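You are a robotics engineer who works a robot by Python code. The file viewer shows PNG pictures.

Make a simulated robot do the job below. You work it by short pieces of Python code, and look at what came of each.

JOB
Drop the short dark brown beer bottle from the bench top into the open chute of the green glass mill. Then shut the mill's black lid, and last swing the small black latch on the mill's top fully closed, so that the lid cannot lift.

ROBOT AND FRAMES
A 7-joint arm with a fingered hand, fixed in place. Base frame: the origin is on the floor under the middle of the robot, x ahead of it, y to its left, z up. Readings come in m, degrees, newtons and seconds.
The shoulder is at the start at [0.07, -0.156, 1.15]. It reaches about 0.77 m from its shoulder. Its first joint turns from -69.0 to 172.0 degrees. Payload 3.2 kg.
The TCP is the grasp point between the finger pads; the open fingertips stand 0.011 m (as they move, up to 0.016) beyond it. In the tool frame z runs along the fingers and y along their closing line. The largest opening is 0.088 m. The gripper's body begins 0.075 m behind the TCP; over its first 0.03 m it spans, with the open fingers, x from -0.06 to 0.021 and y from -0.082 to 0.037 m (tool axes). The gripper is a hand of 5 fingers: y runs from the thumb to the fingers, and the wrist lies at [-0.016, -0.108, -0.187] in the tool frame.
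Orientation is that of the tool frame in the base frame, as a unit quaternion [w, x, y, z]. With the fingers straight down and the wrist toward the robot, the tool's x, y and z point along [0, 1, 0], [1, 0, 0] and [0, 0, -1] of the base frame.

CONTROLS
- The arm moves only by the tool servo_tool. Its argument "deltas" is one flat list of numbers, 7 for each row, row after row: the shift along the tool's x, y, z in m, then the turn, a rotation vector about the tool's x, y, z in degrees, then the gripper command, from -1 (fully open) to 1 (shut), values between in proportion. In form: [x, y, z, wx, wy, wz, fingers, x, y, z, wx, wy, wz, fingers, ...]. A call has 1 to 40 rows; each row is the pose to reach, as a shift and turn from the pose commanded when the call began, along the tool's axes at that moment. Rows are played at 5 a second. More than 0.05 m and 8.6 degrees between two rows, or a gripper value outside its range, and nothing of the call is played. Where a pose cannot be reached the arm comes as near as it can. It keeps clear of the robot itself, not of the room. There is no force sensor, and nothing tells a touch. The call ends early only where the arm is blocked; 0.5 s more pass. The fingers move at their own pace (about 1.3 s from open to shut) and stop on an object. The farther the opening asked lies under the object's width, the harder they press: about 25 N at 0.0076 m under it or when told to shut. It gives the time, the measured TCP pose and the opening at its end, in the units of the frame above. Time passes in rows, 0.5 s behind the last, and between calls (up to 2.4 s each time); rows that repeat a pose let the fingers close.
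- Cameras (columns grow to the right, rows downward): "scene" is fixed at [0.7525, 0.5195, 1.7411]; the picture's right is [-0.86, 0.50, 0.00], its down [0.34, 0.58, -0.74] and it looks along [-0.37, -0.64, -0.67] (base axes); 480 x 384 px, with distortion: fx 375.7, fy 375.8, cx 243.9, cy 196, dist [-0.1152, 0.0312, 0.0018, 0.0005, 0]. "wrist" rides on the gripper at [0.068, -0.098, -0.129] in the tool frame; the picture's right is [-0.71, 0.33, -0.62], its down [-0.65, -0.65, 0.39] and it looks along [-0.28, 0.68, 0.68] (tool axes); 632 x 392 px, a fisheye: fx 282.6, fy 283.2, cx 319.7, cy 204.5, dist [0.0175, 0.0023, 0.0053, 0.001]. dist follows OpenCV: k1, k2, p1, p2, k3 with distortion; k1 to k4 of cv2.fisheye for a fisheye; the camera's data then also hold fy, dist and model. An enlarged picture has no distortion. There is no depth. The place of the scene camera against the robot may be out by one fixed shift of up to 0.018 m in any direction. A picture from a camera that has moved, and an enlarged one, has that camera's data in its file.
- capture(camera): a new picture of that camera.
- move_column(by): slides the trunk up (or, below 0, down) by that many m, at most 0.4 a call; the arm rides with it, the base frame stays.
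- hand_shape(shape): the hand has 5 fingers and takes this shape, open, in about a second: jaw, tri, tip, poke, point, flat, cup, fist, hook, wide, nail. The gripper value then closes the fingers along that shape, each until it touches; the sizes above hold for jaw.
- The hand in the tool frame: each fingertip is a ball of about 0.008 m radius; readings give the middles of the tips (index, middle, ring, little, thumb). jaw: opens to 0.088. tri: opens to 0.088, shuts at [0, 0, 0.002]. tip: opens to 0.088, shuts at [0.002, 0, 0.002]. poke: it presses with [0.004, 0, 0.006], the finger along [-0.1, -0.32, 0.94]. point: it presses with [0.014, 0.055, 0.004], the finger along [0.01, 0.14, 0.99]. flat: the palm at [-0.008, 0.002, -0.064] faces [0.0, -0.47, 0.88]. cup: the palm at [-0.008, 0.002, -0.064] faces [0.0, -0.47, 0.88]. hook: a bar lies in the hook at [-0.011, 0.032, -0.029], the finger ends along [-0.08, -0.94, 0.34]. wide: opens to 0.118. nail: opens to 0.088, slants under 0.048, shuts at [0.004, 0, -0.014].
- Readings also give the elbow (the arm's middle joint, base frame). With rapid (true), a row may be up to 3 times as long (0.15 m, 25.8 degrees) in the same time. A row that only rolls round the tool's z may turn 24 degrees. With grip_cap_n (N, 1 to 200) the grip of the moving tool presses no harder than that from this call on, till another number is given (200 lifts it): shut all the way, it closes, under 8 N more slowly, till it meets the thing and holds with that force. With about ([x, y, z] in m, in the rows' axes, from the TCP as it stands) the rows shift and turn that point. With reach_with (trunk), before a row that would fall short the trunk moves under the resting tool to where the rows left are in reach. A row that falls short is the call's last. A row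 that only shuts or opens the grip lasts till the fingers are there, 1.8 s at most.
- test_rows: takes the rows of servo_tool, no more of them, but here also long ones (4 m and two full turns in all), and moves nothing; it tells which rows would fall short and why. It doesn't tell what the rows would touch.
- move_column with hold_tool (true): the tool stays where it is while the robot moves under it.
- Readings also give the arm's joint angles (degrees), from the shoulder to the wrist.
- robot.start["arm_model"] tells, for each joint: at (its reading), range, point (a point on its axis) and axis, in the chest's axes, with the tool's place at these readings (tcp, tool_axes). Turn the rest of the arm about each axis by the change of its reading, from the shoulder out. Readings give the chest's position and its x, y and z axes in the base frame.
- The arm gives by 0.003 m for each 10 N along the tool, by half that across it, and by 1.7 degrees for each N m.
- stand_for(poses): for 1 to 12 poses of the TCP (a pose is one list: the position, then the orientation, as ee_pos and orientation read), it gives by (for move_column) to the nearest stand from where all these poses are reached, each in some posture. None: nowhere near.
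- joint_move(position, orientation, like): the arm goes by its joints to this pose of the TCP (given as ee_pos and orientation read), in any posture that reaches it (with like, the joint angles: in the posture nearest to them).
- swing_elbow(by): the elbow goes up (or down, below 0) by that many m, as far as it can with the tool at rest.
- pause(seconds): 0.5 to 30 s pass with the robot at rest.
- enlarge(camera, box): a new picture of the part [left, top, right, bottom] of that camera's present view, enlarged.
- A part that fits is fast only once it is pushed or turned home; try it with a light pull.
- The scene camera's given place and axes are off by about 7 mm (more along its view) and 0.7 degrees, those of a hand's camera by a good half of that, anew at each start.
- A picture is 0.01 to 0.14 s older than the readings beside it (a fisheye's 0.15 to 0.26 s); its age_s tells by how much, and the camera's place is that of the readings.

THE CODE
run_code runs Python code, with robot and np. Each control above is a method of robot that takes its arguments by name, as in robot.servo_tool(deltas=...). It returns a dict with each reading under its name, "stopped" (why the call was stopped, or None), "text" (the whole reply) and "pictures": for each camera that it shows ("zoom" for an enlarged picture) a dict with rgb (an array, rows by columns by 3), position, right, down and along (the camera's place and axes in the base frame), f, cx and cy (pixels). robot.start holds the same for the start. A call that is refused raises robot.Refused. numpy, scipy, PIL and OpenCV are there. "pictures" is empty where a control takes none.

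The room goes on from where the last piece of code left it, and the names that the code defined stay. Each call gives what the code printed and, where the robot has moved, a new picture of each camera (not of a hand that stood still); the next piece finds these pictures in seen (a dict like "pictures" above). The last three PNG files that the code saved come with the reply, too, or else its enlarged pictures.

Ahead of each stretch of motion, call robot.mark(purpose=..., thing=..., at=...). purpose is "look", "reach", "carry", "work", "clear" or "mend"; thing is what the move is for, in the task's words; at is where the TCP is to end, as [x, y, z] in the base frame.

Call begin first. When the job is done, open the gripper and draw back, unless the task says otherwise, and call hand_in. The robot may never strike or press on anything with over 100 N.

Request:
begin()

```text
The code runs in /workdir/runs/start0.
t: 0.0
ee_pos: [0.3617, -0.1532, 1.4267]
orientation: [-0.001, 0.707, 0.707, 0.0]
finger_gap: 0.0882
shape: jaw
fingertips: [[0.0084, 0.0504, -0.0013], [-0.01, 0.0523, 0.0032], [-0.0274, 0.0508, -0.0011], [-0.0454, 0.0472, -0.0196], [0.0001, -0.0521, 0.0022]]
joint angles: [169.6, 34.7, 70.2, 63.1, -61.6, -110.6, 27.5]
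elbow: [0.12, -0.2746, 1.3633]
trunk travel left (down, up): [-0.775, 0.065]
chest position: [0.0009, -0.0014, 1.1505]
chest axes: [[1.0, 0.0, -0.0001], [0.0, 1.0, 0.0012], [0.0001, -0.0012, 1.0]]
at 0 s; pictures: scene, wrist
```

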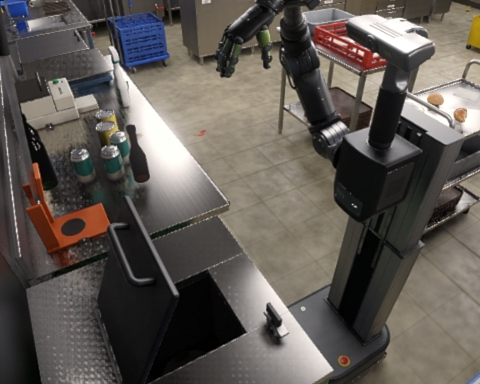

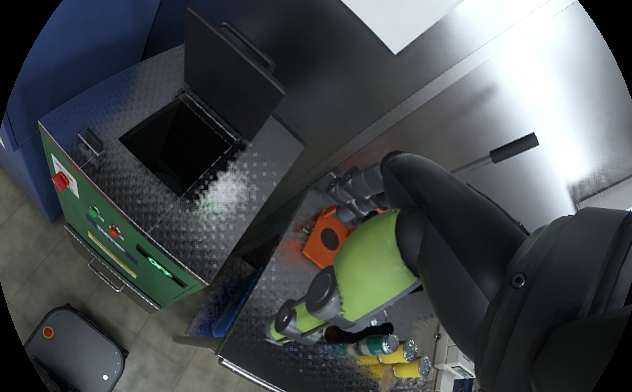

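```python
import pickle, cv2
from PIL import Image
print(robot.start.keys())
for k,v in robot.start.items():
    if k not in('pictures','text'): print(k,v)
for c,p in robot.start['pictures'].items():
    print(c,{k:(v if k!='rgb' else v.shape) for k,v in p.items()})
Z={}
for n,b in dict(bench=[0,90,190,242], mill=[80,170,320,384], latch=[245,285,305,345]).items():
    r=robot.enlarge(camera='scene',box=b)
    Z[n]=r['pictures']['zoom']
    print({k:(v if k!='rgb' else v.shape) for k,v in Z[n].items()})
```

```text
dict_keys(['stopped', 'text', 't', 'ee_pos', 'orientation', 'finger_gap', 'shape', 'fingertips', 'joint angles', 'elbow', 'trunk travel left (down, up)', 'chest position', 'chest axes', 'pictures', 'arm_model'])
stopped None
t 0.0
ee_pos [0.3617, -0.1532, 1.4267]
orientation [-0.001, 0.707, 0.707, 0.0]
finger_gap 0.0882
shape jaw
fingertips [[0.0084, 0.0504, -0.0013], [-0.01, 0.0523, 0.0032], [-0.0274, 0.0508, -0.0011], [-0.0454, 0.0472, -0.0196], [0.0001, -0.0521, 0.0022]]
joint angles [169.6, 34.7, 70.2, 63.1, -61.6, -110.6, 27.5]
elbow [0.12, -0.2746, 1.3633]
trunk travel left (down, up) [-0.775, 0.065]
chest position [0.0009, -0.0014, 1.1505]
chest axes [[1.0, 0.0, -0.0001], [0.0, 1.0, 0.0012], [0.0001, -0.0012, 1.0]]
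arm_model {'at': [169.59, 34.69, 70.15, 63.08, -61.6, -110.62, 27.47], 'range': [[-66.0, 170.0], [-23.0, 147.0], [-147.0, 147.0], [2.0, 144.0], [-164.0, 164.0], [-115.0, 115.0], [-172.0, 172.0]], 'point': [[0.0698, -0.0887, 0.0004], [0.0698, -0.1543, 0.0004], [0.0809, -0.1967, 0.0608], [0.1188, -0.2738, 0.2146], [0.1607, -0.256, 0.3046], [0.2535, -0.1669, 0.4651], [0.2867, -0.167, 0.4212]], 'axis': [[0.0, -1.0, 0.0012], [0.9836, -0.0002, -0.1805], [0.1484, -0.5682, 0.8094], [-0.8903, 0.2796, 0.3595], [0.4511, 0.4329, 0.7805], [0.3683, -0.8868, 0.279], [0.602, -0.0011, -0.7985]], 'slides': [False, False, False, False, False, False, False], 'tcp': [0.3613, -0.151, 0.2783], 'tool_axes': [[0.0, 1.0, -0.0014], [1.0, 0.0, 0.0002], [0.0002, -0.0014, -1.0]]}
scene {'position': array([0.7525, 0.5195, 1.7411]), 'right': array([-0.8648,  0.502 ,  0.    ]), 'down': array([ 0.3354,  0.5777, -0.7441]), 'along': array([-0.3736, -0.6436, -0.668 ]), 'f': 375.7, 'cx': 243.9, 'cy': 196.0, 'fy': 375.8, 'dist': array([-0.1152,  0.0312,  0.0018,  0.0005,  0.    ]), 'model': 'radial', 'age_s': 0.085, 'rgb': (384, 480, 3)}
wrist {'position': array([ 0.2643, -0.0859,  1.5555]), 'right': array([ 0.3312, -0.7085,  0.6232]), 'down': array([-0.6539, -0.6485, -0.3898]), 'along': array([ 0.6803, -0.2785, -0.678 ]), 'f': 282.6, 'cx': 319.7, 'cy': 204.5, 'fy': 283.2, 'dist': array([0.0175, 0.0023, 0.0053, 0.001 ]), 'model': 'fisheye', 'age_s': 0.197, 'rgb': (392, 632, 3)}
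{'position': array([0.7525, 0.5195, 1.7411]), 'right': array([-0.8648,  0.502 ,  0.    ]), 'down': array([ 0.3354,  0.5777, -0.7441]), 'along': array([-0.3736, -0.6436, -0.668 ]), 'f': 881.4, 'cx': 606.8, 'cy': 267.9, 'age_s': 0.085, 'rgb': (384, 480, 3)}
{'position': array([0.7525, 0.5195, 1.7411]), 'right': array([-0.8648,  0.502 ,  0.    ]), 'down': array([ 0.3354,  0.5777, -0.7441]), 'along': array([-0.3736, -0.6436, -0.668 ]), 'f': 645.0, 'cx': 320.3, 'cy': 45.8, 'age_s': 0.085, 'rgb': (384, 480, 3)}
{'position': array([0.7525, 0.5195, 1.7411]), 'right': array([-0.8648,  0.502 ,  0.    ]), 'down': array([ 0.3354,  0.5777, -0.7441]), 'along': array([-0.3736, -0.6436, -0.668 ]), 'f': 2315.5, 'cx': 44.9, 'cy': -551.5, 'age_s': 0.085, 'rgb': (384, 480, 3)}
at 0 s; pictures: 002_zoom.png, 003_zoom.png, 004_zoom.png
```

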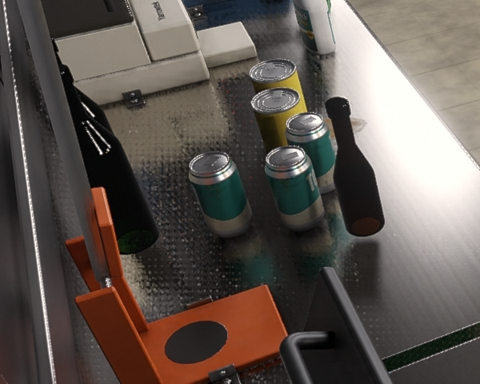

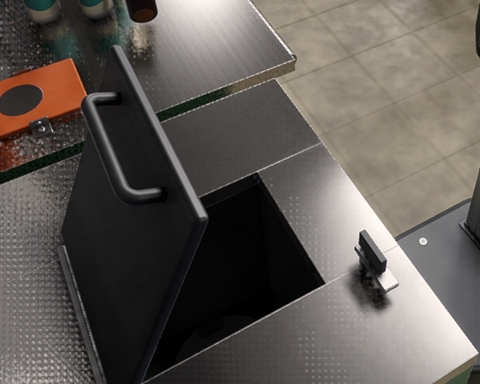

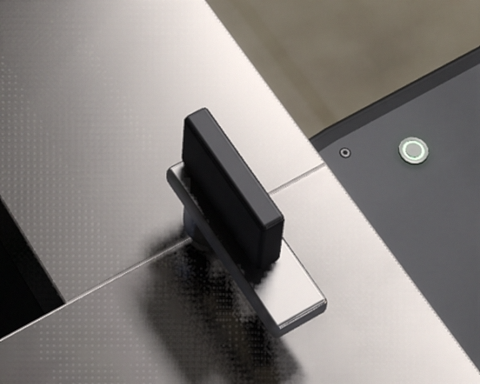

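```python
for n,b in dict(wlatch=[60,110,130,180], wmill=[100,0,320,210], wbottle=[300,290,440,392]).items():
    r=robot.enlarge(camera='wrist',box=b)
    Z[n]=r['pictures']['zoom']
    print({k:(v if k!='rgb' else v.shape) for k,v in Z[n].items()})
```

```text
{'position': array([ 0.2643, -0.0859,  1.5555]), 'right': array([ 0.3312, -0.7085,  0.6232]), 'down': array([-0.6539, -0.6485, -0.3898]), 'along': array([ 0.6803, -0.2785, -0.678 ]), 'f': 1162.4, 'cx': 1546.8, 'cy': 655.7, 'age_s': 0.197, 'rgb': (632, 632, 3)}
{'position': array([ 0.2643, -0.0859,  1.5555]), 'right': array([ 0.3312, -0.7085,  0.6232]), 'down': array([-0.6539, -0.6485, -0.3898]), 'along': array([ 0.6803, -0.2785, -0.678 ]), 'f': 515.9, 'cx': 631.1, 'cy': 602.8, 'age_s': 0.197, 'rgb': (632, 632, 3)}
{'position': array([ 0.2643, -0.0859,  1.5555]), 'right': array([ 0.3312, -0.7085,  0.6232]), 'down': array([-0.6539, -0.6485, -0.3898]), 'along': array([ 0.6803, -0.2785, -0.678 ]), 'f': 1030.3, 'cx': 83.6, 'cy': -270.8, 'age_s': 0.197, 'rgb': (632, 632, 3)}
at 0 s; pictures: 005_zoom.png, 006_zoom.png, 007_zoom.png
```

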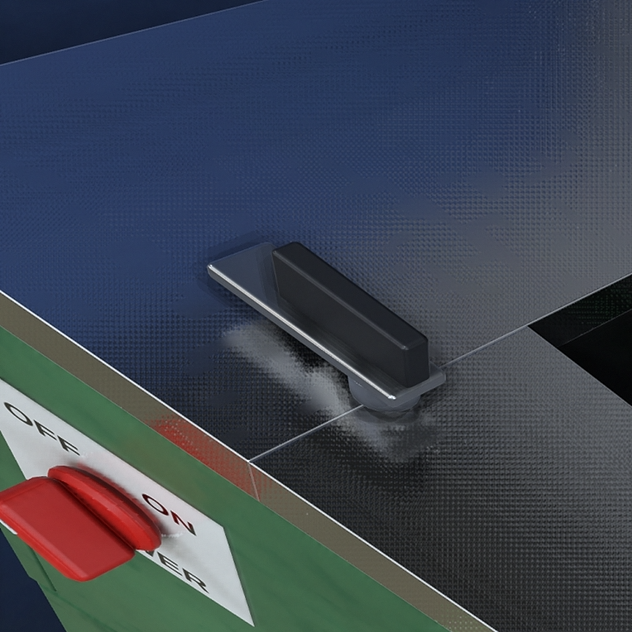

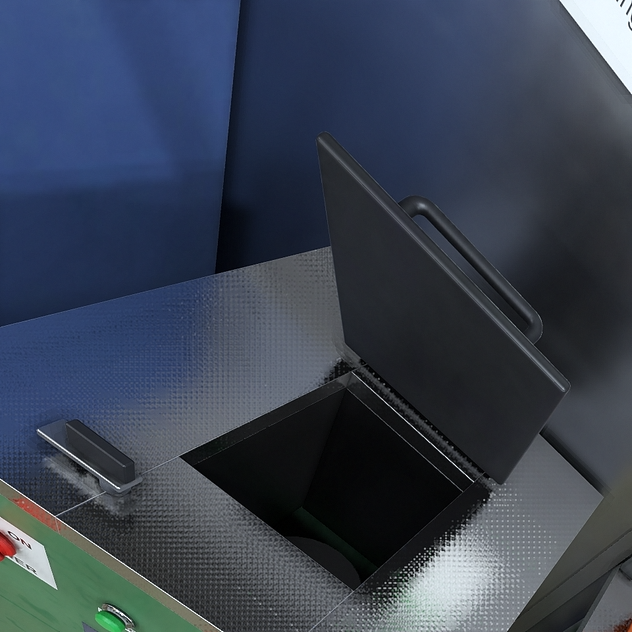

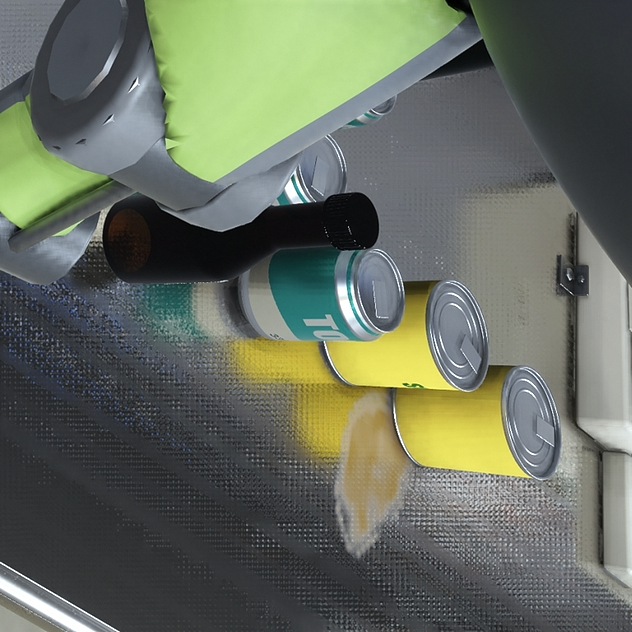

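```python
from scipy.spatial.transform import Rotation as Rot
np.set_printoptions(precision=4,suppress=True)
def ray(p,u,v):
    if 'dist' in p:
        K=np.array([[p['f'],0,p['cx']],[0,p['fy'],p['cy']],[0,0,1.]])
        pt=np.array([[[u,v]]],float)
        if p['model']=='fisheye': x,y=cv2.fisheye.undistortPoints(pt,K,np.array(p['dist'],float))[0,0]
        else: x,y=cv2.undistortPoints(pt,K,np.array(p['dist'],float))[0,0]
    else: x=(u-p['cx'])/p['f']; y=(v-p['cy'])/p['f']
    d=x*p['right']+y*p['down']+p['along']
    return np.array(p['position']),d/np.linalg.norm(d)
def tri(*obs):
    A=np.zeros((3,3));b=np.zeros(3);rs=[ray(*o) for o in obs]
    for o,d in rs:
        M=np.eye(3)-np.outer(d,d);A+=M;b+=M@o
    x=np.linalg.solve(A,b)
    return x,[round(float(np.linalg.norm(np.cross(x-o,d))),4) for o,d in rs]
def onz(p,u,v,z):
    o,d=ray(p,u,v);return o+d*(z-o[2])/d[2]
def proj(p,X):
    X=np.atleast_2d(X)-p['position'];c=np.c_[X@p['right'],X@p['down'],X@p['along']]
    if 'dist' in p:
        K=np.array([[p['f'],0,p['cx']],[0,p['fy'],p['cy']],[0,0,1.]])
        if p['model']=='fisheye':
            r=np.hypot(c[:,0],c[:,1]);th=np.arctan2(r,c[:,2]);k=p['dist']
            td=th*(1+k[0]*th**2+k[1]*th**4+k[2]*th**6+k[3]*th**8)
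            return np.c_[p['f']*td*c[:,0]/r+p['cx'],p['fy']*td*c[:,1]/r+p['cy']]
        return cv2.projectPoints(c,np.zeros(3),np.zeros(3),K,np.array(p['dist'],float))[0][:,0]
    return np.c_[p['f']*c[:,0]/c[:,2]+p['cx'],p['f']*c[:,1]/c[:,2]+p['cy']]
S0=robot.start['pictures']['scene'];W0=robot.start['pictures']['wrist']
print('chute near-left corner',tri((Z['latch'],65,303),(Z['wlatch'],528,326)))
print('seam at front edge',tri((Z['latch'],326,164),(Z['wlatch'],249,462)))
print('chute near-right corner',tri((Z['mill'],257,172),(Z['wmill'],356,592)))
print('lid top left',tri((Z['mill'],204,218),(Z['wmill'],322,135)))
print('lid top right',tri((Z['mill'],117,47),(Z['wmill'],568,388)))
print('bar end, robot side top',tri((Z['latch'],326,301),(Z['wlatch'],208,265)))
print('bar rear end, chute side',tri((Z['latch'],168,170),(Z['wlatch'],444,373)))
print('fin top left',tri((Z['latch'],274,223),(Z['wlatch'],286,246)))
print('fin top right',tri((Z['latch'],196,113),(Z['wlatch'],415,342)))
print('bottle cap',tri((Z['bench'],337,103),(Z['wbottle'],364,220)))
print('bottle base',tri((Z['bench'],365,222),(Z['wbottle'],128,240)))
print('can A top',tri((Z['bench'],306,124),(Z['wbottle'],378,291)))
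print('can B top',tri((Z['bench'],287,158),(Z['wbottle'],322,170)))
print('yellow 1',tri((Z['bench'],275,100),(Z['wbottle'],458,335)))
print('yellow 2',tri((Z['bench'],273,70),(Z['wbottle'],532,422)))
print('bench corner',tri((S0,229,203),(W0,220,356)))
print('mill corner',tri((Z['mill'],276,80),(W0,208,286)))
print('mill corner left',tri((Z['mill'],478,356),(W0,39,122)))
```

```text
chute near-left corner (array([0.5512, 0.1805, 0.9957]), [0.003, 0.003])
seam at front edge (array([0.4424, 0.1818, 0.994 ]), [0.0024, 0.0024])
chute near-right corner (array([ 0.5505, -0.019 ,  0.9922]), [0.0055, 0.0055])
lid top left (array([0.6864, 0.2066, 1.2785]), [0.0038, 0.0038])
lid top right (array([ 0.6852, -0.0457,  1.2761]), [0.0065, 0.0065])
bar end, robot side top (array([0.4823, 0.2352, 1.0202]), [0.002, 0.002])
bar rear end, chute side (array([0.5019, 0.1674, 1.0195]), [0.0027, 0.0027])
fin top left (array([0.4923, 0.2152, 1.0484]), [0.0025, 0.0025])
fin top right (array([0.4921, 0.1679, 1.0481]), [0.0026, 0.0026])
bottle cap (array([ 0.5493, -0.5705,  1.1137]), [0.0085, 0.0085])
bottle base (array([ 0.5484, -0.5704,  0.9006]), [0.0042, 0.0042])
can A top (array([ 0.576 , -0.7085,  1.0129]), [0.0089, 0.0089])
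can B top (array([ 0.6257, -0.6308,  1.0138]), [0.0087, 0.0087])
yellow 1 (array([ 0.5962, -0.8181,  1.0029]), [0.0077, 0.0077])
yellow 2 (array([ 0.5745, -0.9118,  1.0059]), [0.0082, 0.0082])
bench corner (array([ 0.3404, -0.3023,  0.8897]), [0.007, 0.007])
mill corner (array([ 0.439 , -0.1768,  0.9859]), [0.0054, 0.0054])
mill corner left (array([0.4446, 0.3401, 0.99  ]), [0.0027, 0.0027])
at 0 s; pictures: none, as the robot has not moved
```

```python
for n,b in dict(hand=[205,10,295,82], lid=[85,185,205,305], bottle=[105,115,175,190]).items():
    r=robot.enlarge(camera='scene',box=b)
    Z[n]=r['pictures']['zoom']
def Rq(q): return Rot.from_quat([q[1],q[2],q[3],q[0]])
def qR(R):
    q=R.as_quat();return [q[3],q[0],q[1],q[2]]
st=robot.start
tips=np.array(st['ee_pos'])+Rq(st['orientation']).apply(st['fingertips'])
print(tips,proj(Z['hand'],tips))
print(tri((Z['mill'],62,240),(Z['wmill'],500,482)))
print(onz(Z['wmill'],352,372,0.994),onz(Z['wmill'],474,482,0.994),onz(Z['wmill'],180,456,0.994),onz(Z['wmill'],356,592,0.994))
```

```text
[[ 0.4121 -0.1448  1.4279]
 [ 0.414  -0.1632  1.4234]
 [ 0.4125 -0.1806  1.4277]
 [ 0.4089 -0.1986  1.4462]
 [ 0.3096 -0.1531  1.4246]] [[112.3684 309.5304]
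 [ 87.8778 305.3983]
 [ 71.4737 280.0256]
 [ 57.3683 220.0575]
 [313.7389 261.3969]]
(array([ 0.8169, -0.043 ,  1.0002]), [0.0053, 0.0053])
[0.7943 0.1778 0.994 ] [ 0.794  -0.0215  0.994 ] [0.5555 0.1795 0.994 ] [ 0.5542 -0.0227  0.994 ]
at 0 s; pictures: 008_zoom.png, 009_zoom.png, 010_zoom.png
```

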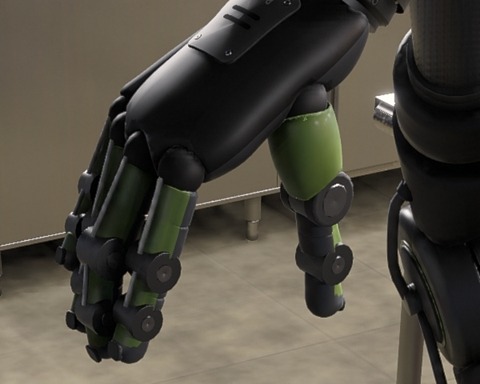

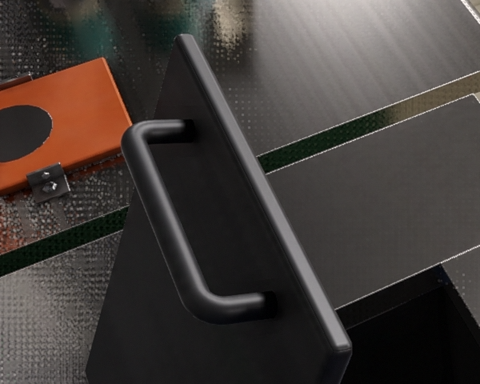

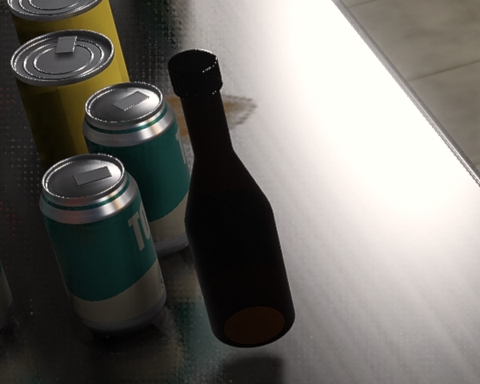

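```python
from scipy.optimize import least_squares
R0=Rq(st['orientation'])
for k in Z: Z[k]['cam']='wrist' if k.startswith('w') else 'scene'
S0['cam']='scene';W0['cam']='wrist'
def corr(p,x):
    q=dict(p)
    M=np.c_[p['right'],p['down'],p['along']]
    o=0 if p['cam']=='scene' else 6
    M2=M@Rot.from_rotvec(x[o+3:o+6]).as_matrix()
    q['position']=p['position']+M@x[o:o+3]
    q['right'],q['down'],q['along']=M2.T
    return q
OBS={
'chuteNL':[(Z['latch'],65,303),(Z['wlatch'],528,326)],
'seamF':[(Z['latch'],326,164),(Z['wlatch'],249,462)],
'chuteNR':[(Z['mill'],257,172),(Z['wmill'],356,592)],
'lidTL':[(Z['lid'],342,350),(Z['wmill'],323,136)],
'lidTR':[(Z['lid'],185,38),(Z['wmill'],567,388)],
'barE':[(Z['latch'],326,301),(Z['wlatch'],208,265)],
'barR':[(Z['latch'],168,170),(Z['wlatch'],444,373)],
'finL':[(Z['latch'],274,223),(Z['wlatch'],286,246)],
'finR':[(Z['latch'],196,113),(Z['wlatch'],415,342)],
'cap':[(Z['bottle'],193,62),(Z['wbottle'],364,220)],
'base':[(Z['bottle'],254,325),(Z['wbottle'],128,240)],
'canA':[(Z['bottle'],123,102),(Z['wbottle'],378,291)],
'y1':[(Z['bottle'],64,56),(Z['wbottle'],458,335)],
'y2':[(Z['bench'],273,70),(Z['wbottle'],532,422)],
}
KNOWN=[(Z['hand'],tips[4],(323,299)),(Z['hand'],tips[0],(128,346))]
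def BA(x0=None,verbose=True):
    names=list(OBS)
    P0=np.array([tri(*OBS[n])[0] for n in names]).ravel()
    def res(v):
        x=v[:12];P=v[12:].reshape(-1,3);r=[]
        for n,X in zip(names,P):
            for p,u,vv in OBS[n]:
                o,d=ray(corr(p,x),u,vv);e=np.cross(X-o,d);r+=list(e/(0.0012*np.linalg.norm(X-o)+0.0003))
        for p,X,(u,vv) in KNOWN:
            o,d=ray(corr(p,x),u,vv);r+=list(np.cross(X-o,d)/0.002)
        r+=list(x[:3]/0.011)+list(x[3:6]/np.radians(.5))+list(x[6:9]/0.003)+list(x[9:12]/np.radians(.3))
        D=dict(zip(names,P))
        r+=[(D['chuteNL'][2]-D['chuteNR'][2])/0.001,(D['chuteNL'][2]-D['seamF'][2])/0.001,(D['lidTL'][2]-D['lidTR'][2])/0.002]
        r+=list((D['cap']-D['base'])[:2]/0.002)
        return np.array(r)
    s=least_squares(res,np.r_[np.zeros(12),P0],loss='soft_l1',x_scale=0.01)
    x=s.x[:12];D=dict(zip(names,s.x[12:].reshape(-1,3)))
    if verbose:
        print('scene',x[:3],np.degrees(x[3:6]),'wrist',x[6:9],np.degrees(x[9:12]),s.cost)
        for n in names: print(n,D[n],tri(*[(corr(p,x),u,v) for p,u,v in OBS[n]])[1])
    return x,D
CX,D=BA()
def C(p): return corr(p,CX)
def T(*obs): return tri(*[(C(p),u,v) for p,u,v in obs])
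print(proj(C(Z['hand']),tips))
```

```text
scene [-0.0032 -0.01   -0.004 ] [ 0.2425 -0.1251 -0.0472] wrist [ 0.0007 -0.0002 -0.0006] [-0.0334  0.0656 -0.0194] 2.7132032841279115
chuteNL [0.5491 0.1734 1.0052] [0.0, 0.0]
seamF [0.441  0.1743 1.0053] [0.0001, 0.0001]
chuteNR [ 0.5487 -0.0243  1.0051] [0.0011, 0.0011]
lidTL [0.6853 0.1995 1.2832] [0.0003, 0.0003]
lidTR [ 0.6844 -0.0501  1.2831] [0.0001, 0.0001]
barE [0.4804 0.2273 1.03  ] [0.0001, 0.0001]
barR [0.4999 0.1601 1.0299] [0.0001, 0.0001]
finL [0.4903 0.2074 1.058 ] [0.0002, 0.0002]
finR [0.4901 0.1606 1.0583] [0.0001, 0.0001]
cap [ 0.5496 -0.5724  1.1246] [0.0007, 0.0007]
base [ 0.5494 -0.5725  0.9074] [0.0005, 0.0005]
canA [ 0.5771 -0.7114  1.025 ] [0.0012, 0.0012]
y1 [ 0.5954 -0.8175  1.0151] [0.0001, 0.0001]
y2 [ 0.5757 -0.9159  1.0154] [0.0001, 0.0001]
[[125.4628 346.2716]
 [100.9901 341.6656]
 [ 84.6305 316.1868]
 [ 70.6825 256.6906]
 [325.1343 296.9552]]
at 0 s; pictures: none, as the robot has not moved
```

```python
def zoom(n,cam,b):
    r=robot.enlarge(camera=cam,box=b);Z[n]=r['pictures']['zoom'];Z[n]['cam']=cam
    return Z[n]
def bright(p,fn,g=0.5,sc=1):
    im=(255*(p['rgb']/255.)**g).astype(np.uint8)
    if sc!=1: im=cv2.resize(im,None,fx=sc,fy=sc,interpolation=cv2.INTER_CUBIC)
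    Image.fromarray(im).save(fn)
bright(zoom('whandle','wrist',[205,10,295,100]),'a.png',0.6)
bright(zoom('whinge','wrist',[160,80,270,190]),'b.png',0.5)
bright(zoom('chute','scene',[90,260,260,384]),'c.png',0.45,2)
```

```text
at 0 s; pictures: a.png, b.png, c.png
```

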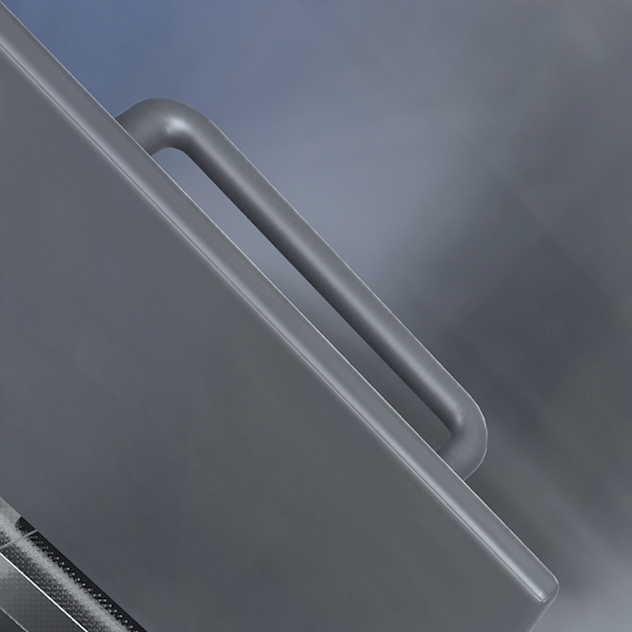

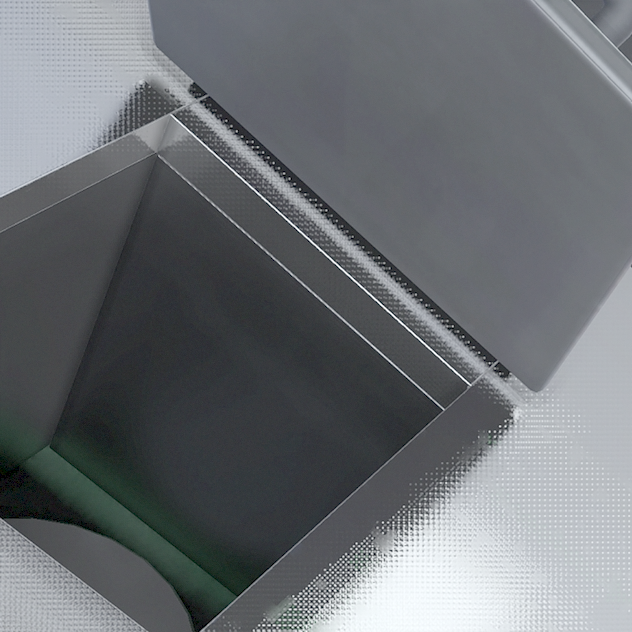

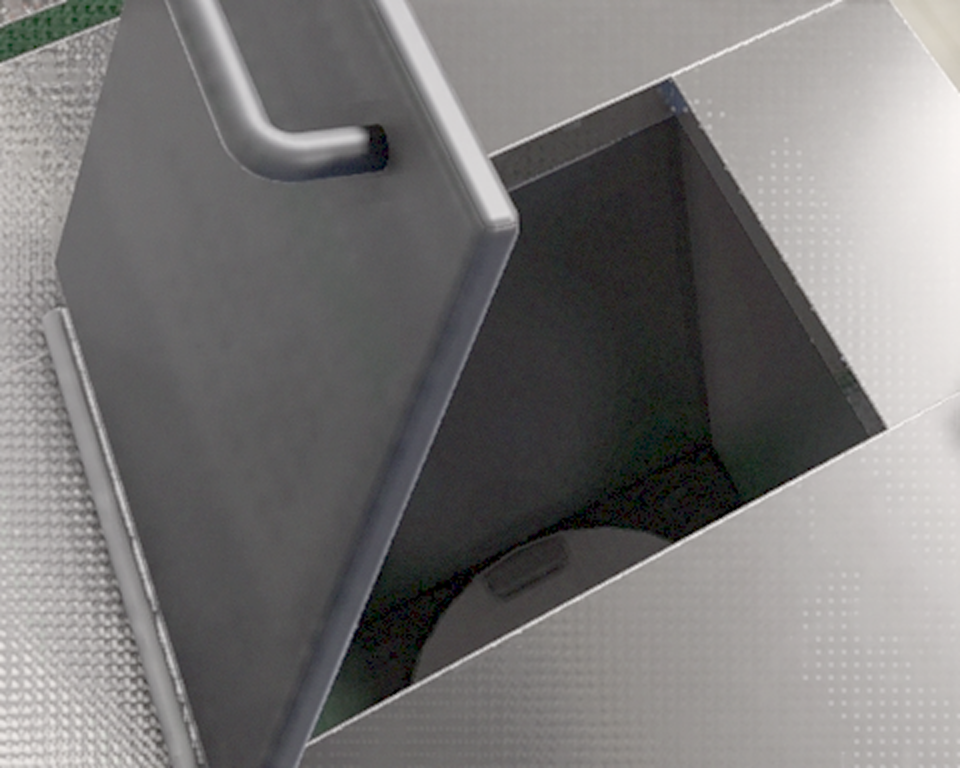

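```python
def onplane(p,u,v,ax,val):
    o,d=ray(C(p),u,v);return o+d*(val-o[ax])/d[ax]
print('chute bottom NR',onplane(Z['chute'],356,223,1,-0.0255),onplane(Z['chute'],356,223,0,0.549))
print('chute corners',onplane(Z['whinge'],173,114,2,1.005),onplane(Z['whinge'],470,385,2,1.005),onplane(Z['chute'],335,38,2,1.005),onplane(Z['chute'],443,214,2,1.005))
print('chute bottom FL',onplane(Z['whinge'],50,447,0,0.787),onplane(Z['whinge'],50,447,1,0.174))
print('lid bottom R under',onplane(Z['whinge'],536,392,1,-0.051),'L',onplane(Z['whinge'],155,45,1,0.199))
print('lid outer bottom R',onplane(Z['chute'],28,134,1,-0.051))
print('hinge rod end', onplane(Z['chute'],28,157,1,-0.026),onplane(Z['chute'],28,157,2,1.02))
# handle bar: intersect planes of the bar's centre line
def plane(p,a,b):
    o,d1=ray(C(p),*a);_,d2=ray(C(p),*b);n=np.cross(d1,d2);n/=np.linalg.norm(n);return n,n@o
def line2(p1,p2,ys):
    return [np.linalg.solve(np.array([p1[0],p2[0],[0,1,0]]),[p1[1],p2[1],y]) for y in ys]
pa=plane(Z['lid'],(141,160),(187,277));pb=plane(Z['whandle'],(215,152),(445,400))
print('bar',line2(pa,pb,[0,0.075,0.15]))
print('bends',T((Z['lid'],203,302),(Z['whandle'],168,120)),T((Z['lid'],137,135),(Z['whandle'],468,432)))
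print('feet',onplane(Z['lid'],270,305,1,0.145),onplane(Z['lid'],190,130,1,0.005))
print('lid top edge corners', onplane(Z['whandle'],546,602,1,-0.051),onplane(Z['whandle'],558,584,1,-0.051), onplane(Z['lid'],333,355,1,0.199),onplane(Z['lid'],351,349,1,0.199))
# bottle profile
cb=np.array([0.5495,-0.5725])
def prof(p,u,v):
    o,d=ray(C(p),u,v);t=((cb-o[:2])@d[:2])/(d[:2]@d[:2]);X=o+t*d;return round(float(np.linalg.norm(X[:2]-cb)),4),round(float(X[2]),4)
for uv in [(168,72),(220,66),(183,100),(221,95),(191,157),(232,148),(186,222),(272,208),(208,318),(294,308)]: print(uv,prof(Z['bottle'],*uv))
print('canB',onplane(Z['bottle'],87,177,2,1.025),'canC',onplane(Z['bench'],211,164,2,1.025))
print('tall bottle base',onplane(Z['bench'],135,238,2,0.905))
print('bench corner',onplane(S0,229,203,2,0.902), 'crusher',onplane(Z['lid'],107,58,2,0.92))
print('mill corners',onplane(Z['mill'],276,80,2,1.005),onplane(Z['mill'],478,356,2,1.005), onplane(S0,27,288,2,1.005))
```

```text
chute bottom NR [ 0.5465 -0.0255  0.6611] [ 0.549  -0.0189  0.6744]
chute corners [0.7861 0.1722 1.005 ] [ 0.7842 -0.0232  1.005 ] [ 0.5486 -0.0232  1.005 ] [0.5495 0.1723 1.005 ]
chute bottom FL [0.787  0.1719 0.6691] [0.7912 0.174  0.662 ]
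lid bottom R under [ 0.8081 -0.051   1.0123] L [0.8009 0.199  1.0187]
lid outer bottom R [ 0.8122 -0.051   1.0196]
hinge rod end [ 0.8168 -0.026   1.0246] [ 0.8172 -0.0294  1.02  ]
bar [array([0.7333, 0.    , 1.2758]), array([0.7345, 0.075 , 1.2762]), array([0.7356, 0.15  , 1.2766])]
bends (array([0.7309, 0.1394, 1.2771]), [0.0032, 0.0032]) (array([0.7302, 0.0095, 1.2766]), [0.0009, 0.0009])
feet [0.704  0.145  1.2651] [0.7025 0.005  1.2629]
lid top edge corners [ 0.6854 -0.051   1.2785] [ 0.6778 -0.051   1.292 ] [0.69   0.199  1.2823] [0.6813 0.199  1.2805]
(168, 72) (0.0162, 1.1196)
(220, 66) (0.016, 1.1175)
(183, 100) (0.0113, 1.0978)
(221, 95) (0.0126, 1.0965)
(191, 157) (0.0149, 1.0547)
(232, 148) (0.012, 1.0558)
(186, 222) (0.0282, 1.0056)
(272, 208) (0.0291, 1.0036)
(208, 318) (0.0297, 0.923)
(294, 308) (0.0295, 0.9163)
canB [ 0.6245 -0.6332  1.025 ] canC [ 0.7237 -0.6691  1.025 ]
tall bottle base [ 0.8581 -0.7226  0.905 ]
bench corner [ 0.3373 -0.3065  0.902 ] crusher [ 0.7109 -0.4984  0.92  ]
mill corners [ 0.4398 -0.175   1.005 ] [0.444  0.3339 1.005 ] [ 0.9582 -0.1857  1.005 ]
at 0 s; pictures: none, as the robot has not moved
```

```python
AM=robot.start['arm_model']
AP=np.array(AM['point']);AA=np.array(AM['axis']);AA/=np.linalg.norm(AA,axis=1)[:,None];Q0=np.array(AM['at']);RNG=np.array(AM['range'])
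TA=Rot.from_matrix(np.array(AM['tool_axes']).T).as_matrix();TP=np.array(AM['tcp'])
CH=np.array(st['chest position']);CHR=np.array(st['chest axes']).T
def fk(q,ch=None):
    ch=CH if ch is None else ch
    R=np.eye(3);t=np.zeros(3);pts=[]
    for i in range(7):
        pts.append(R@AP[i]+t)
        Ri=Rot.from_rotvec(AA[i]*np.radians(q[i]-Q0[i])).as_matrix()
        t=t+R@(AP[i]-Ri@AP[i]);R=R@Ri
    return ch+CHR@(R@TP+t),Rot.from_matrix(CHR@R@TA),ch+np.array(pts)@CHR.T
def ik(p,R,q0,ch=None,w=1e-4):
    def r(q):
        a,b,_=fk(q,ch);return np.r_[(a-p)*10,(R.inv()*b).as_rotvec()*2,w*(q-q0)]
    s=least_squares(r,np.clip(q0,RNG[:,0]+.01,RNG[:,1]-.01),bounds=(RNG[:,0],RNG[:,1]))
    return s.x,np.linalg.norm(s.fun[:6])
def side(yaw,pitch):
    # tool x up, closing line level; z along yaw, pitched down
    y,p=np.radians([yaw,pitch]);z=np.array([np.cos(y)*np.cos(p),np.sin(y)*np.cos(p),-np.sin(p)]);yy=np.array([np.sin(y),-np.cos(y),0])
    return Rot.from_matrix(np.c_[np.cross(yy,z),yy,z])
def top(yaw,phi,roll=0):
    y,p=np.radians([yaw,phi]);z=np.array([np.cos(y)*np.cos(p),np.sin(y)*np.cos(p),-np.sin(p)]);x=np.array([-np.sin(y),np.cos(y),0])
    return Rot.from_matrix(np.c_[x,np.cross(z,x),z])*Rot.from_euler('y',roll,degrees=True)
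CMD=[np.array(st['ee_pos']),Rq(st['orientation']),-1.0]
def rows_of(poses,cmd=None):
    p0,R0,_=cmd or CMD;out=[]
    for p,R,g in poses: out+=list(R0.inv().apply(np.array(p)-p0))+list(np.degrees((R0.inv()*R).as_rotvec()))+[float(np.clip(g,-1,1))]
    return [float(x) for x in out]
qn=np.array([40,30,0,70,0,0,0.])
for name,p,R in [('grasp',[0.55,-0.5725,1.085],side(-10,12)),('pre',[0.45,-0.555,1.11],side(-10,12)),('over',[0.61,0.075,1.225],side(35,12)),('in',[0.63,0.075,1.085],side(35,12)),
   ('lid0',[0.69,-0.02,1.275],top(0,60)),('lid0c',[0.69,0.075,1.275],top(0,60)),('lid1',[0.52,-0.02,1.025],top(0,80)),('latch',[0.52,0.22,1.07],top(25,60))]:
    best=None
    for s0 in [qn,[40,30,0,70,90,0,0],[40,30,0,70,-90,-40,0],[60,40,40,70,-60,-60,0]]:
        q,e=ik(np.array(p),R,np.array(s0,float))
        print(name,q.round(0),round(e,4),fk(q)[2][3].round(2),fk(q)[2][5].round(2))
    print(robot.stand_for(poses=[list(p)+list(qR(R))])['text'])
```

```text
grasp [104.  93.  69.  93.   6.  47.  -7.] 0.0 [ 0.09 -0.41  1.14] [ 0.39 -0.43  1.11]
grasp [  52.   -3. -120.   93.  164.  -40.   51.] 0.0728 [ 0.28 -0.17  1.01] [ 0.39 -0.43  1.11]
grasp [ 153.   40.  -24.   93. -164.  -40. -128.] 0.0732 [ 0.18 -0.32  1.3 ] [ 0.39 -0.43  1.11]
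grasp [ 153.   40.  -24.   93. -164.  -40. -128.] 0.0731 [ 0.18 -0.32  1.3 ] [ 0.39 -0.43  1.11]
by: 0.0
pre [ 89. 117.  87. 117.   9.  48. -12.] 0.0001 [-0.02 -0.39  1.15] [ 0.29 -0.42  1.13]
pre [121.  -9. -69. 117. 164. -49. -31.] 0.1032 [ 0.29 -0.14  1.27] [ 0.28 -0.42  1.15]
pre [ 170.   26.  -40.  117. -164.  -43. -121.] 0.2508 [ 0.13 -0.28  1.36] [ 0.31 -0.4   1.14]
pre [ 170.   26.  -40.  117. -164.  -43. -121.] 0.2508 [ 0.13 -0.28  1.36] [ 0.31 -0.4   1.14]
by: 0.0
over [124.  21.  72. 100.  38.  73.  -1.] 0.0 [ 0.28 -0.22  1.28] [0.4  0.06 1.25]
over [170. -23.  12.  96. 164.  -1. -58.] 0.5671 [ 0.14 -0.05  1.37] [0.43 0.   1.29]
over [ 165.  -15.   29.  100. -112.  -36. -148.] 0.0001 [ 0.15 -0.08  1.37] [0.4  0.06 1.25]
over [108.  24.  88. 100.  28.  79. -12.] 0.0001 [ 0.3  -0.23  1.23] [0.4  0.06 1.25]
by: 0.0
in [105.  19.  67.  98.  17.  74.  10.] 0.0 [ 0.31 -0.21  1.2 ] [0.42 0.06 1.11]
in [  79.   24.   84.   96.  164.  -74. -172.] 0.4685 [ 0.3  -0.23  1.1 ] [0.42 0.05 1.05]
in [ 144.  -23.   23.   98. -131.  -47. -124.] 0.0001 [ 0.22 -0.05  1.32] [0.42 0.06 1.11]
in [83. 23. 90. 98.  2. 77. -8.] 0.0001 [ 0.31 -0.23  1.12] [0.42 0.06 1.11]
by: 0.0
lid0 [153. -16.  -0.  60.  -3. -25.  19.] 0.0 [ 0.21 -0.09  1.35] [ 0.5  -0.04  1.38]
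lid0 [ 140.   12.   49.   60.   97.   44. -128.] 0.0001 [ 0.24 -0.19  1.33] [ 0.5  -0.04  1.38]
lid0 [139.  13.  52.  60. -86. -45.  52.] 0.0 [ 0.25 -0.19  1.32] [ 0.5  -0.04  1.38]
lid0 [134.  16.  61.  60. -95. -49.  52.] 0.0001 [ 0.26 -0.2   1.31] [ 0.5  -0.04  1.38]
by: 0.0
lid0c [143. -23.   6.  41. -20. -37.  37.] 0.0001 [ 0.23 -0.06  1.32] [0.5  0.06 1.38]
lid0c [ 134.   -7.   50.   41.  102.   49. -128.] 0.0002 [ 0.26 -0.11  1.31] [0.5  0.06 1.38]
lid0c [134.  -7.  49.  41. -76. -48.  52.] 0.0 [ 0.26 -0.1   1.31] [0.5  0.06 1.38]
lid0c [133.  -6.  53.  41. -81. -50.  52.] 0.0 [ 0.26 -0.11  1.3 ] [0.5  0.06 1.38]
by: None
lid1 [ 149.   24.   37.  118. -105.  -43.   96.] 0.0002 [ 0.21 -0.24  1.34] [ 0.38 -0.04  1.19]
lid1 [154.  16.  31. 118.  79.  35. -81.] 0.0001 [ 0.2  -0.21  1.36] [ 0.38 -0.04  1.19]
lid1 [ 115.   44.   72.  118. -121.  -70.   82.] 0.0001 [ 0.25 -0.31  1.23] [ 0.38 -0.04  1.19]
lid1 [ 106.   46.   81.  118. -125.  -74.   79.] 0.0001 [ 0.26 -0.31  1.2 ] [ 0.38 -0.04  1.19]
by: 0.0
latch [140.  -5.  52.  99.  51.  38. -64.] 0.0001 [ 0.24 -0.11  1.33] [0.36 0.13 1.18]
latch [146. -10.  48.  99.  52.  34. -57.] 0.0 [ 0.22 -0.09  1.34] [0.36 0.13 1.18]
latch [  97.   11.   89.   99. -148.  -65.   80.] 0.0001 [ 0.32 -0.17  1.18] [0.36 0.13 1.18]
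latch [  95.   11.   91.   99. -149.  -66.   78.] 0.0001 [ 0.32 -0.17  1.17] [0.36 0.13 1.18]
by: 0.0
at 0 s; pictures: scene, wrist
```

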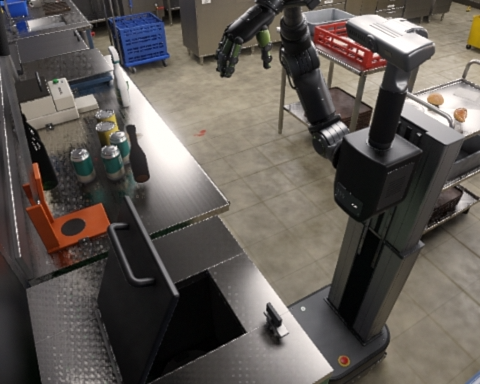

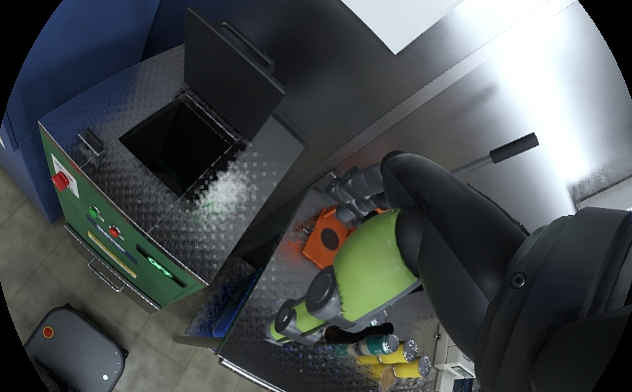

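```python
def test(poses,show=True):
    r=robot.test_rows(deltas=rows_of(poses))
    if show: print(r['text'])
    return r
for yaw,pit,yaw2 in [(-10,12,35),(-15,25,30),(-10,40,40),(0,60,50)]:
    P=[([0.45,-0.555,1.13],side(yaw,pit),-1),([0.55,-0.5725,1.085],side(yaw,pit),-1),([0.55,-0.55,1.2],side(yaw,pit),1),([0.61,0.075,1.225],side(yaw2,pit),1),([0.63,0.075,1.085],side(yaw2,pit),1),
       ([0.55,0.0,1.2],side(yaw2,pit),-1),([0.6,-0.02,1.34],top(0,55),-1),([0.69,-0.02,1.275],top(0,60),-1),([0.52,-0.02,1.025],top(0,80),-1)]
    print(yaw,pit);r=test(P)
print(r.keys())
print([ (j4,round(np.linalg.norm(fk([90,20,0,j4,0,0,0])[2][5]-fk([90,20,0,j4,0,0,0])[2][1]),3)) for j4 in (2,10,20,30,40,60)])
```

```text
-10 12
would fall short: row 1, 2, 3, 5, 6 (row 1: joint 5 at its end (1 is at the shoulder); short by 0.011 m and 3.0 degrees; another posture of the arm reaches the last pose; with reach_with the robot looks for a place from which the rows are in reach)
fingertips at the last pose, as now bent (base frame): [[0.57, -0.011, 1.035], [0.572, -0.03, 1.032], [0.571, -0.048, 1.036], [0.563, -0.066, 1.054], [0.47, -0.02, 1.015]]
-15 25
every row is in reach
fingertips at the last pose, as now bent (base frame): [[0.57, -0.011, 1.035], [0.572, -0.03, 1.032], [0.571, -0.048, 1.036], [0.563, -0.066, 1.054], [0.47, -0.02, 1.015]]
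-10 40
every row is in reach
fingertips at the last pose, as now bent (base frame): [[0.57, -0.011, 1.035], [0.572, -0.03, 1.032], [0.571, -0.048, 1.036], [0.563, -0.066, 1.054], [0.47, -0.02, 1.015]]
0 60
every row is in reach
fingertips at the last pose, as now bent (base frame): [[0.57, -0.011, 1.035], [0.572, -0.03, 1.032], [0.571, -0.048, 1.036], [0.563, -0.066, 1.054], [0.47, -0.02, 1.015]]
dict_keys(['stopped', 'text', 'every row is in reach', 'fingertips at the last pose, as now bent (base frame)', 'pictures'])
[(2, np.float64(0.552)), (10, np.float64(0.554)), (20, np.float64(0.553)), (30, np.float64(0.547)), (40, np.float64(0.537)), (60, np.float64(0.506))]
at 0 s; pictures: scene, wrist
```

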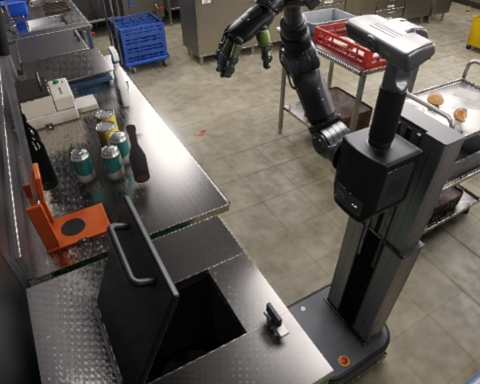

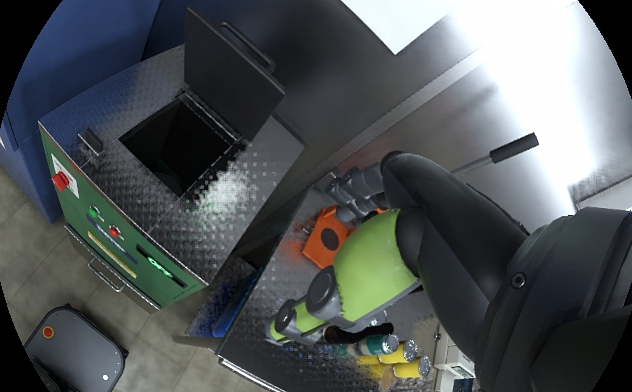

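```python
def manifold(p,R,ch=None,j3s=range(-30,131,20)):
    out=[]
    for j3 in j3s:
        def r(v):
            q=np.r_[v[:2],j3,v[2:]];a,b,_=fk(q,ch);return np.r_[(a-p)*10,(R.inv()*b).as_rotvec()*2]
        s=least_squares(r,[110,30,80,-100,-50,60],method='lm')
        if np.linalg.norm(s.fun)>1e-3: continue
        q=np.r_[s.x[:2],j3,s.x[2:]];q=(q+180)%360-180
        if q[5]>0: q[4]-=180;q[5]*=-1;q[6]+=180;q=(q+180)%360-180
        m=np.minimum(q-RNG[:,0],RNG[:,1]-q).min()
        out.append((q,m,fk(q,ch)[2][3]))
    return out
def showm(name,p,R,ch=None):
    print(name)
    for q,m,e in manifold(np.array(p),R,ch):
        if m>-10: print('   ',q.round(0),round(m),e.round(2))
for yaw,pit,yaw2 in [(-15,25,30),(-20,30,45),(-10,40,50)]:
    print('=====',yaw,pit)
    showm('grasp',[0.55,-0.5725,1.085],side(yaw,pit));showm('over',[0.61,0.075,1.225],side(yaw2,pit));showm('in',[0.63,0.075,1.085],side(yaw2,pit))
```

```text
===== -15 25
grasp
    [ 148.   25.  -30.   90. -140.  -26. -140.] 22 [ 0.21 -0.27  1.32]
    [ 165.   60.  -10.   90. -144.  -46.  179.] -7 [ 0.13 -0.37  1.26]
    [ 148.   87.   30.   90. -156.  -58.  154.] 8 [ 0.1  -0.4   1.16]
    [ 129.   88.   50.   90. -156.  -58.  153.] 8 [ 0.1  -0.4   1.15]
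    [ 109.   89.   70.   90. -157.  -58.  152.] 7 [ 0.1  -0.4   1.15]
    [  90.   89.   90.   90. -157.  -59.  152.] 7 [ 0.1  -0.4   1.15]
    [  70.   89.  110.   90. -157.  -59.  152.] 7 [ 0.1  -0.4   1.15]
    [  51.   88.  130.   90. -157.  -59.  151.] 7 [ 0.1  -0.4   1.15]
over
    [165. -16.  30.  90. -78. -38. 173.] -1 [ 0.15 -0.07  1.37]
    [ 149.    4.   50.   90. -104.  -59.  173.] -1 [ 0.22 -0.15  1.35]
    [ 131.   14.   70.   90. -122.  -75.  166.] 6 [ 0.26 -0.19  1.31]
    [ 113.   17.   90.   90. -138.  -87.  156.] 16 [ 0.3  -0.2   1.25]
    [  94.   14.  110.   90. -156.  -95.  144.] 8 [ 0.32 -0.19  1.18]
in
    [ 127.    4.   50.   92. -128.  -65. -170.] 2 [ 0.28 -0.15  1.29]
    [ 108.   14.   70.   92. -145.  -78.  176.] -4 [ 0.31 -0.19  1.22]
    [  90.   18.   90.   92. -160.  -85.  162.] 4 [ 0.32 -0.2   1.15]
    [ 53.   4. 130.  92. 163. -85. 130.] 1 [ 0.28 -0.15  1.01]
===== -20 30
grasp
    [ 157.   49.  -10.   87. -128.  -46.  178.] -6 [ 0.16 -0.35  1.29]
    [ 157.   71.   10.   87. -141.  -59.  161.] 11 [ 0.13 -0.39  1.22]
    [ 145.   80.   30.   87. -147.  -64.  154.] 17 [ 0.12 -0.4   1.19]
    [ 129.   83.   50.   87. -150.  -65.  151.] 14 [ 0.12 -0.4   1.17]
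    [ 111.   84.   70.   87. -152.  -66.  149.] 12 [ 0.12 -0.4   1.16]
    [  92.   84.   90.   87. -153.  -67.  148.] 11 [ 0.12 -0.4   1.15]
    [  74.   84.  110.   87. -155.  -68.  146.] 9 [ 0.12 -0.4   1.15]
    [  56.   83.  130.   87. -156.  -69.  144.] 8 [ 0.12 -0.4   1.14]
over
    [175. -33.  10.  94.  18. -10.  86.] -10 [ 0.12 -0.02  1.35]
    [164.  -5.  30.  94. -81. -26. 158.] 6 [ 0.16 -0.12  1.38]
    [ 149.   14.   50.   94. -103.  -46.  157.] 15 [ 0.21 -0.19  1.35]
    [ 132.   23.   70.   94. -117.  -60.  150.] 22 [ 0.26 -0.23  1.3 ]
    [ 114.   26.   90.   94. -129.  -72.  142.] 30 [ 0.29 -0.24  1.25]
    [  97.   23.  110.   94. -142.  -81.  132.] 22 [ 0.31 -0.23  1.19]
    [  80.   14.  130.   94. -159.  -89.  119.] 5 [ 0.32 -0.19  1.12]
in
    [ 144.   -5.   30.   97. -125.  -34. -162.] 10 [ 0.23 -0.12  1.34]
    [ 128.   14.   50.   97. -133.  -50.  178.] -6 [ 0.28 -0.2   1.29]
    [ 110.   24.   70.   97. -143.  -61.  163.] 9 [ 0.3  -0.23  1.22]
    [  92.   27.   90.   97. -152.  -69.  150.] 12 [ 0.3  -0.24  1.16]
    [  74.   24.  110.   97. -163.  -74.  137.] 1 [ 0.3  -0.23  1.09]
===== -10 40
grasp
    [ 163.   54.  -10.   83. -115.  -40.  148.] 7 [ 0.14 -0.36  1.28]
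    [ 163.   74.   10.   83. -129.  -54.  136.] 7 [ 0.12 -0.39  1.21]
    [ 151.   82.   30.   83. -135.  -59.  130.] 19 [ 0.12 -0.4   1.18]
    [ 134.   84.   50.   83. -138.  -61.  128.] 26 [ 0.12 -0.4   1.17]
    [ 115.   85.   70.   83. -139.  -62.  127.] 25 [ 0.12 -0.4   1.16]
    [  97.   85.   90.   83. -140.  -63.  126.] 24 [ 0.12 -0.4   1.16]
    [  78.   85.  110.   83. -141.  -64.  124.] 23 [ 0.12 -0.4   1.15]
    [  60.   84.  130.   83. -143.  -65.  123.] 17 [ 0.12 -0.4   1.14]
over
    [171. -26.  10.  87.  12. -21.  78.] -3 [ 0.13 -0.04  1.36]
    [162.  -4.  30.  87. -56. -29. 123.] 8 [ 0.17 -0.13  1.38]
    [149.  12.  50.  87. -86. -46. 133.] 21 [ 0.21 -0.19  1.35]
    [ 133.   21.   70.   87. -103.  -60.  131.] 37 [ 0.25 -0.22  1.31]
    [ 117.   24.   90.   87. -117.  -72.  126.] 43 [ 0.28 -0.23  1.26]
    [ 101.   21.  110.   87. -132.  -82.  119.] 32 [ 0.31 -0.22  1.2 ]
    [  85.   12.  130.   87. -149.  -91.  108.] 15 [ 0.32 -0.19  1.15]
in
    [155. -31.  10.  93. -87.  -3. 179.] -8 [ 0.18 -0.02  1.33]
    [ 145.   -4.   30.   93. -105.  -26.  169.] 3 [ 0.23 -0.13  1.34]
    [ 130.   14.   50.   93. -118.  -45.  157.] 15 [ 0.27 -0.2   1.3 ]
    [ 114.   23.   70.   93. -129.  -58.  146.] 26 [ 0.29 -0.23  1.24]
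    [  96.   26.   90.   93. -139.  -67.  135.] 25 [ 0.3  -0.24  1.18]
    [  79.   23.  110.   93. -151.  -75.  124.] 13 [ 0.31 -0.23  1.11]
    [  62.   14.  130.   93. -165.  -81.  109.] -1 [ 0.3  -0.2   1.05]
at 0 s; pictures: none, as the robot has not moved
```

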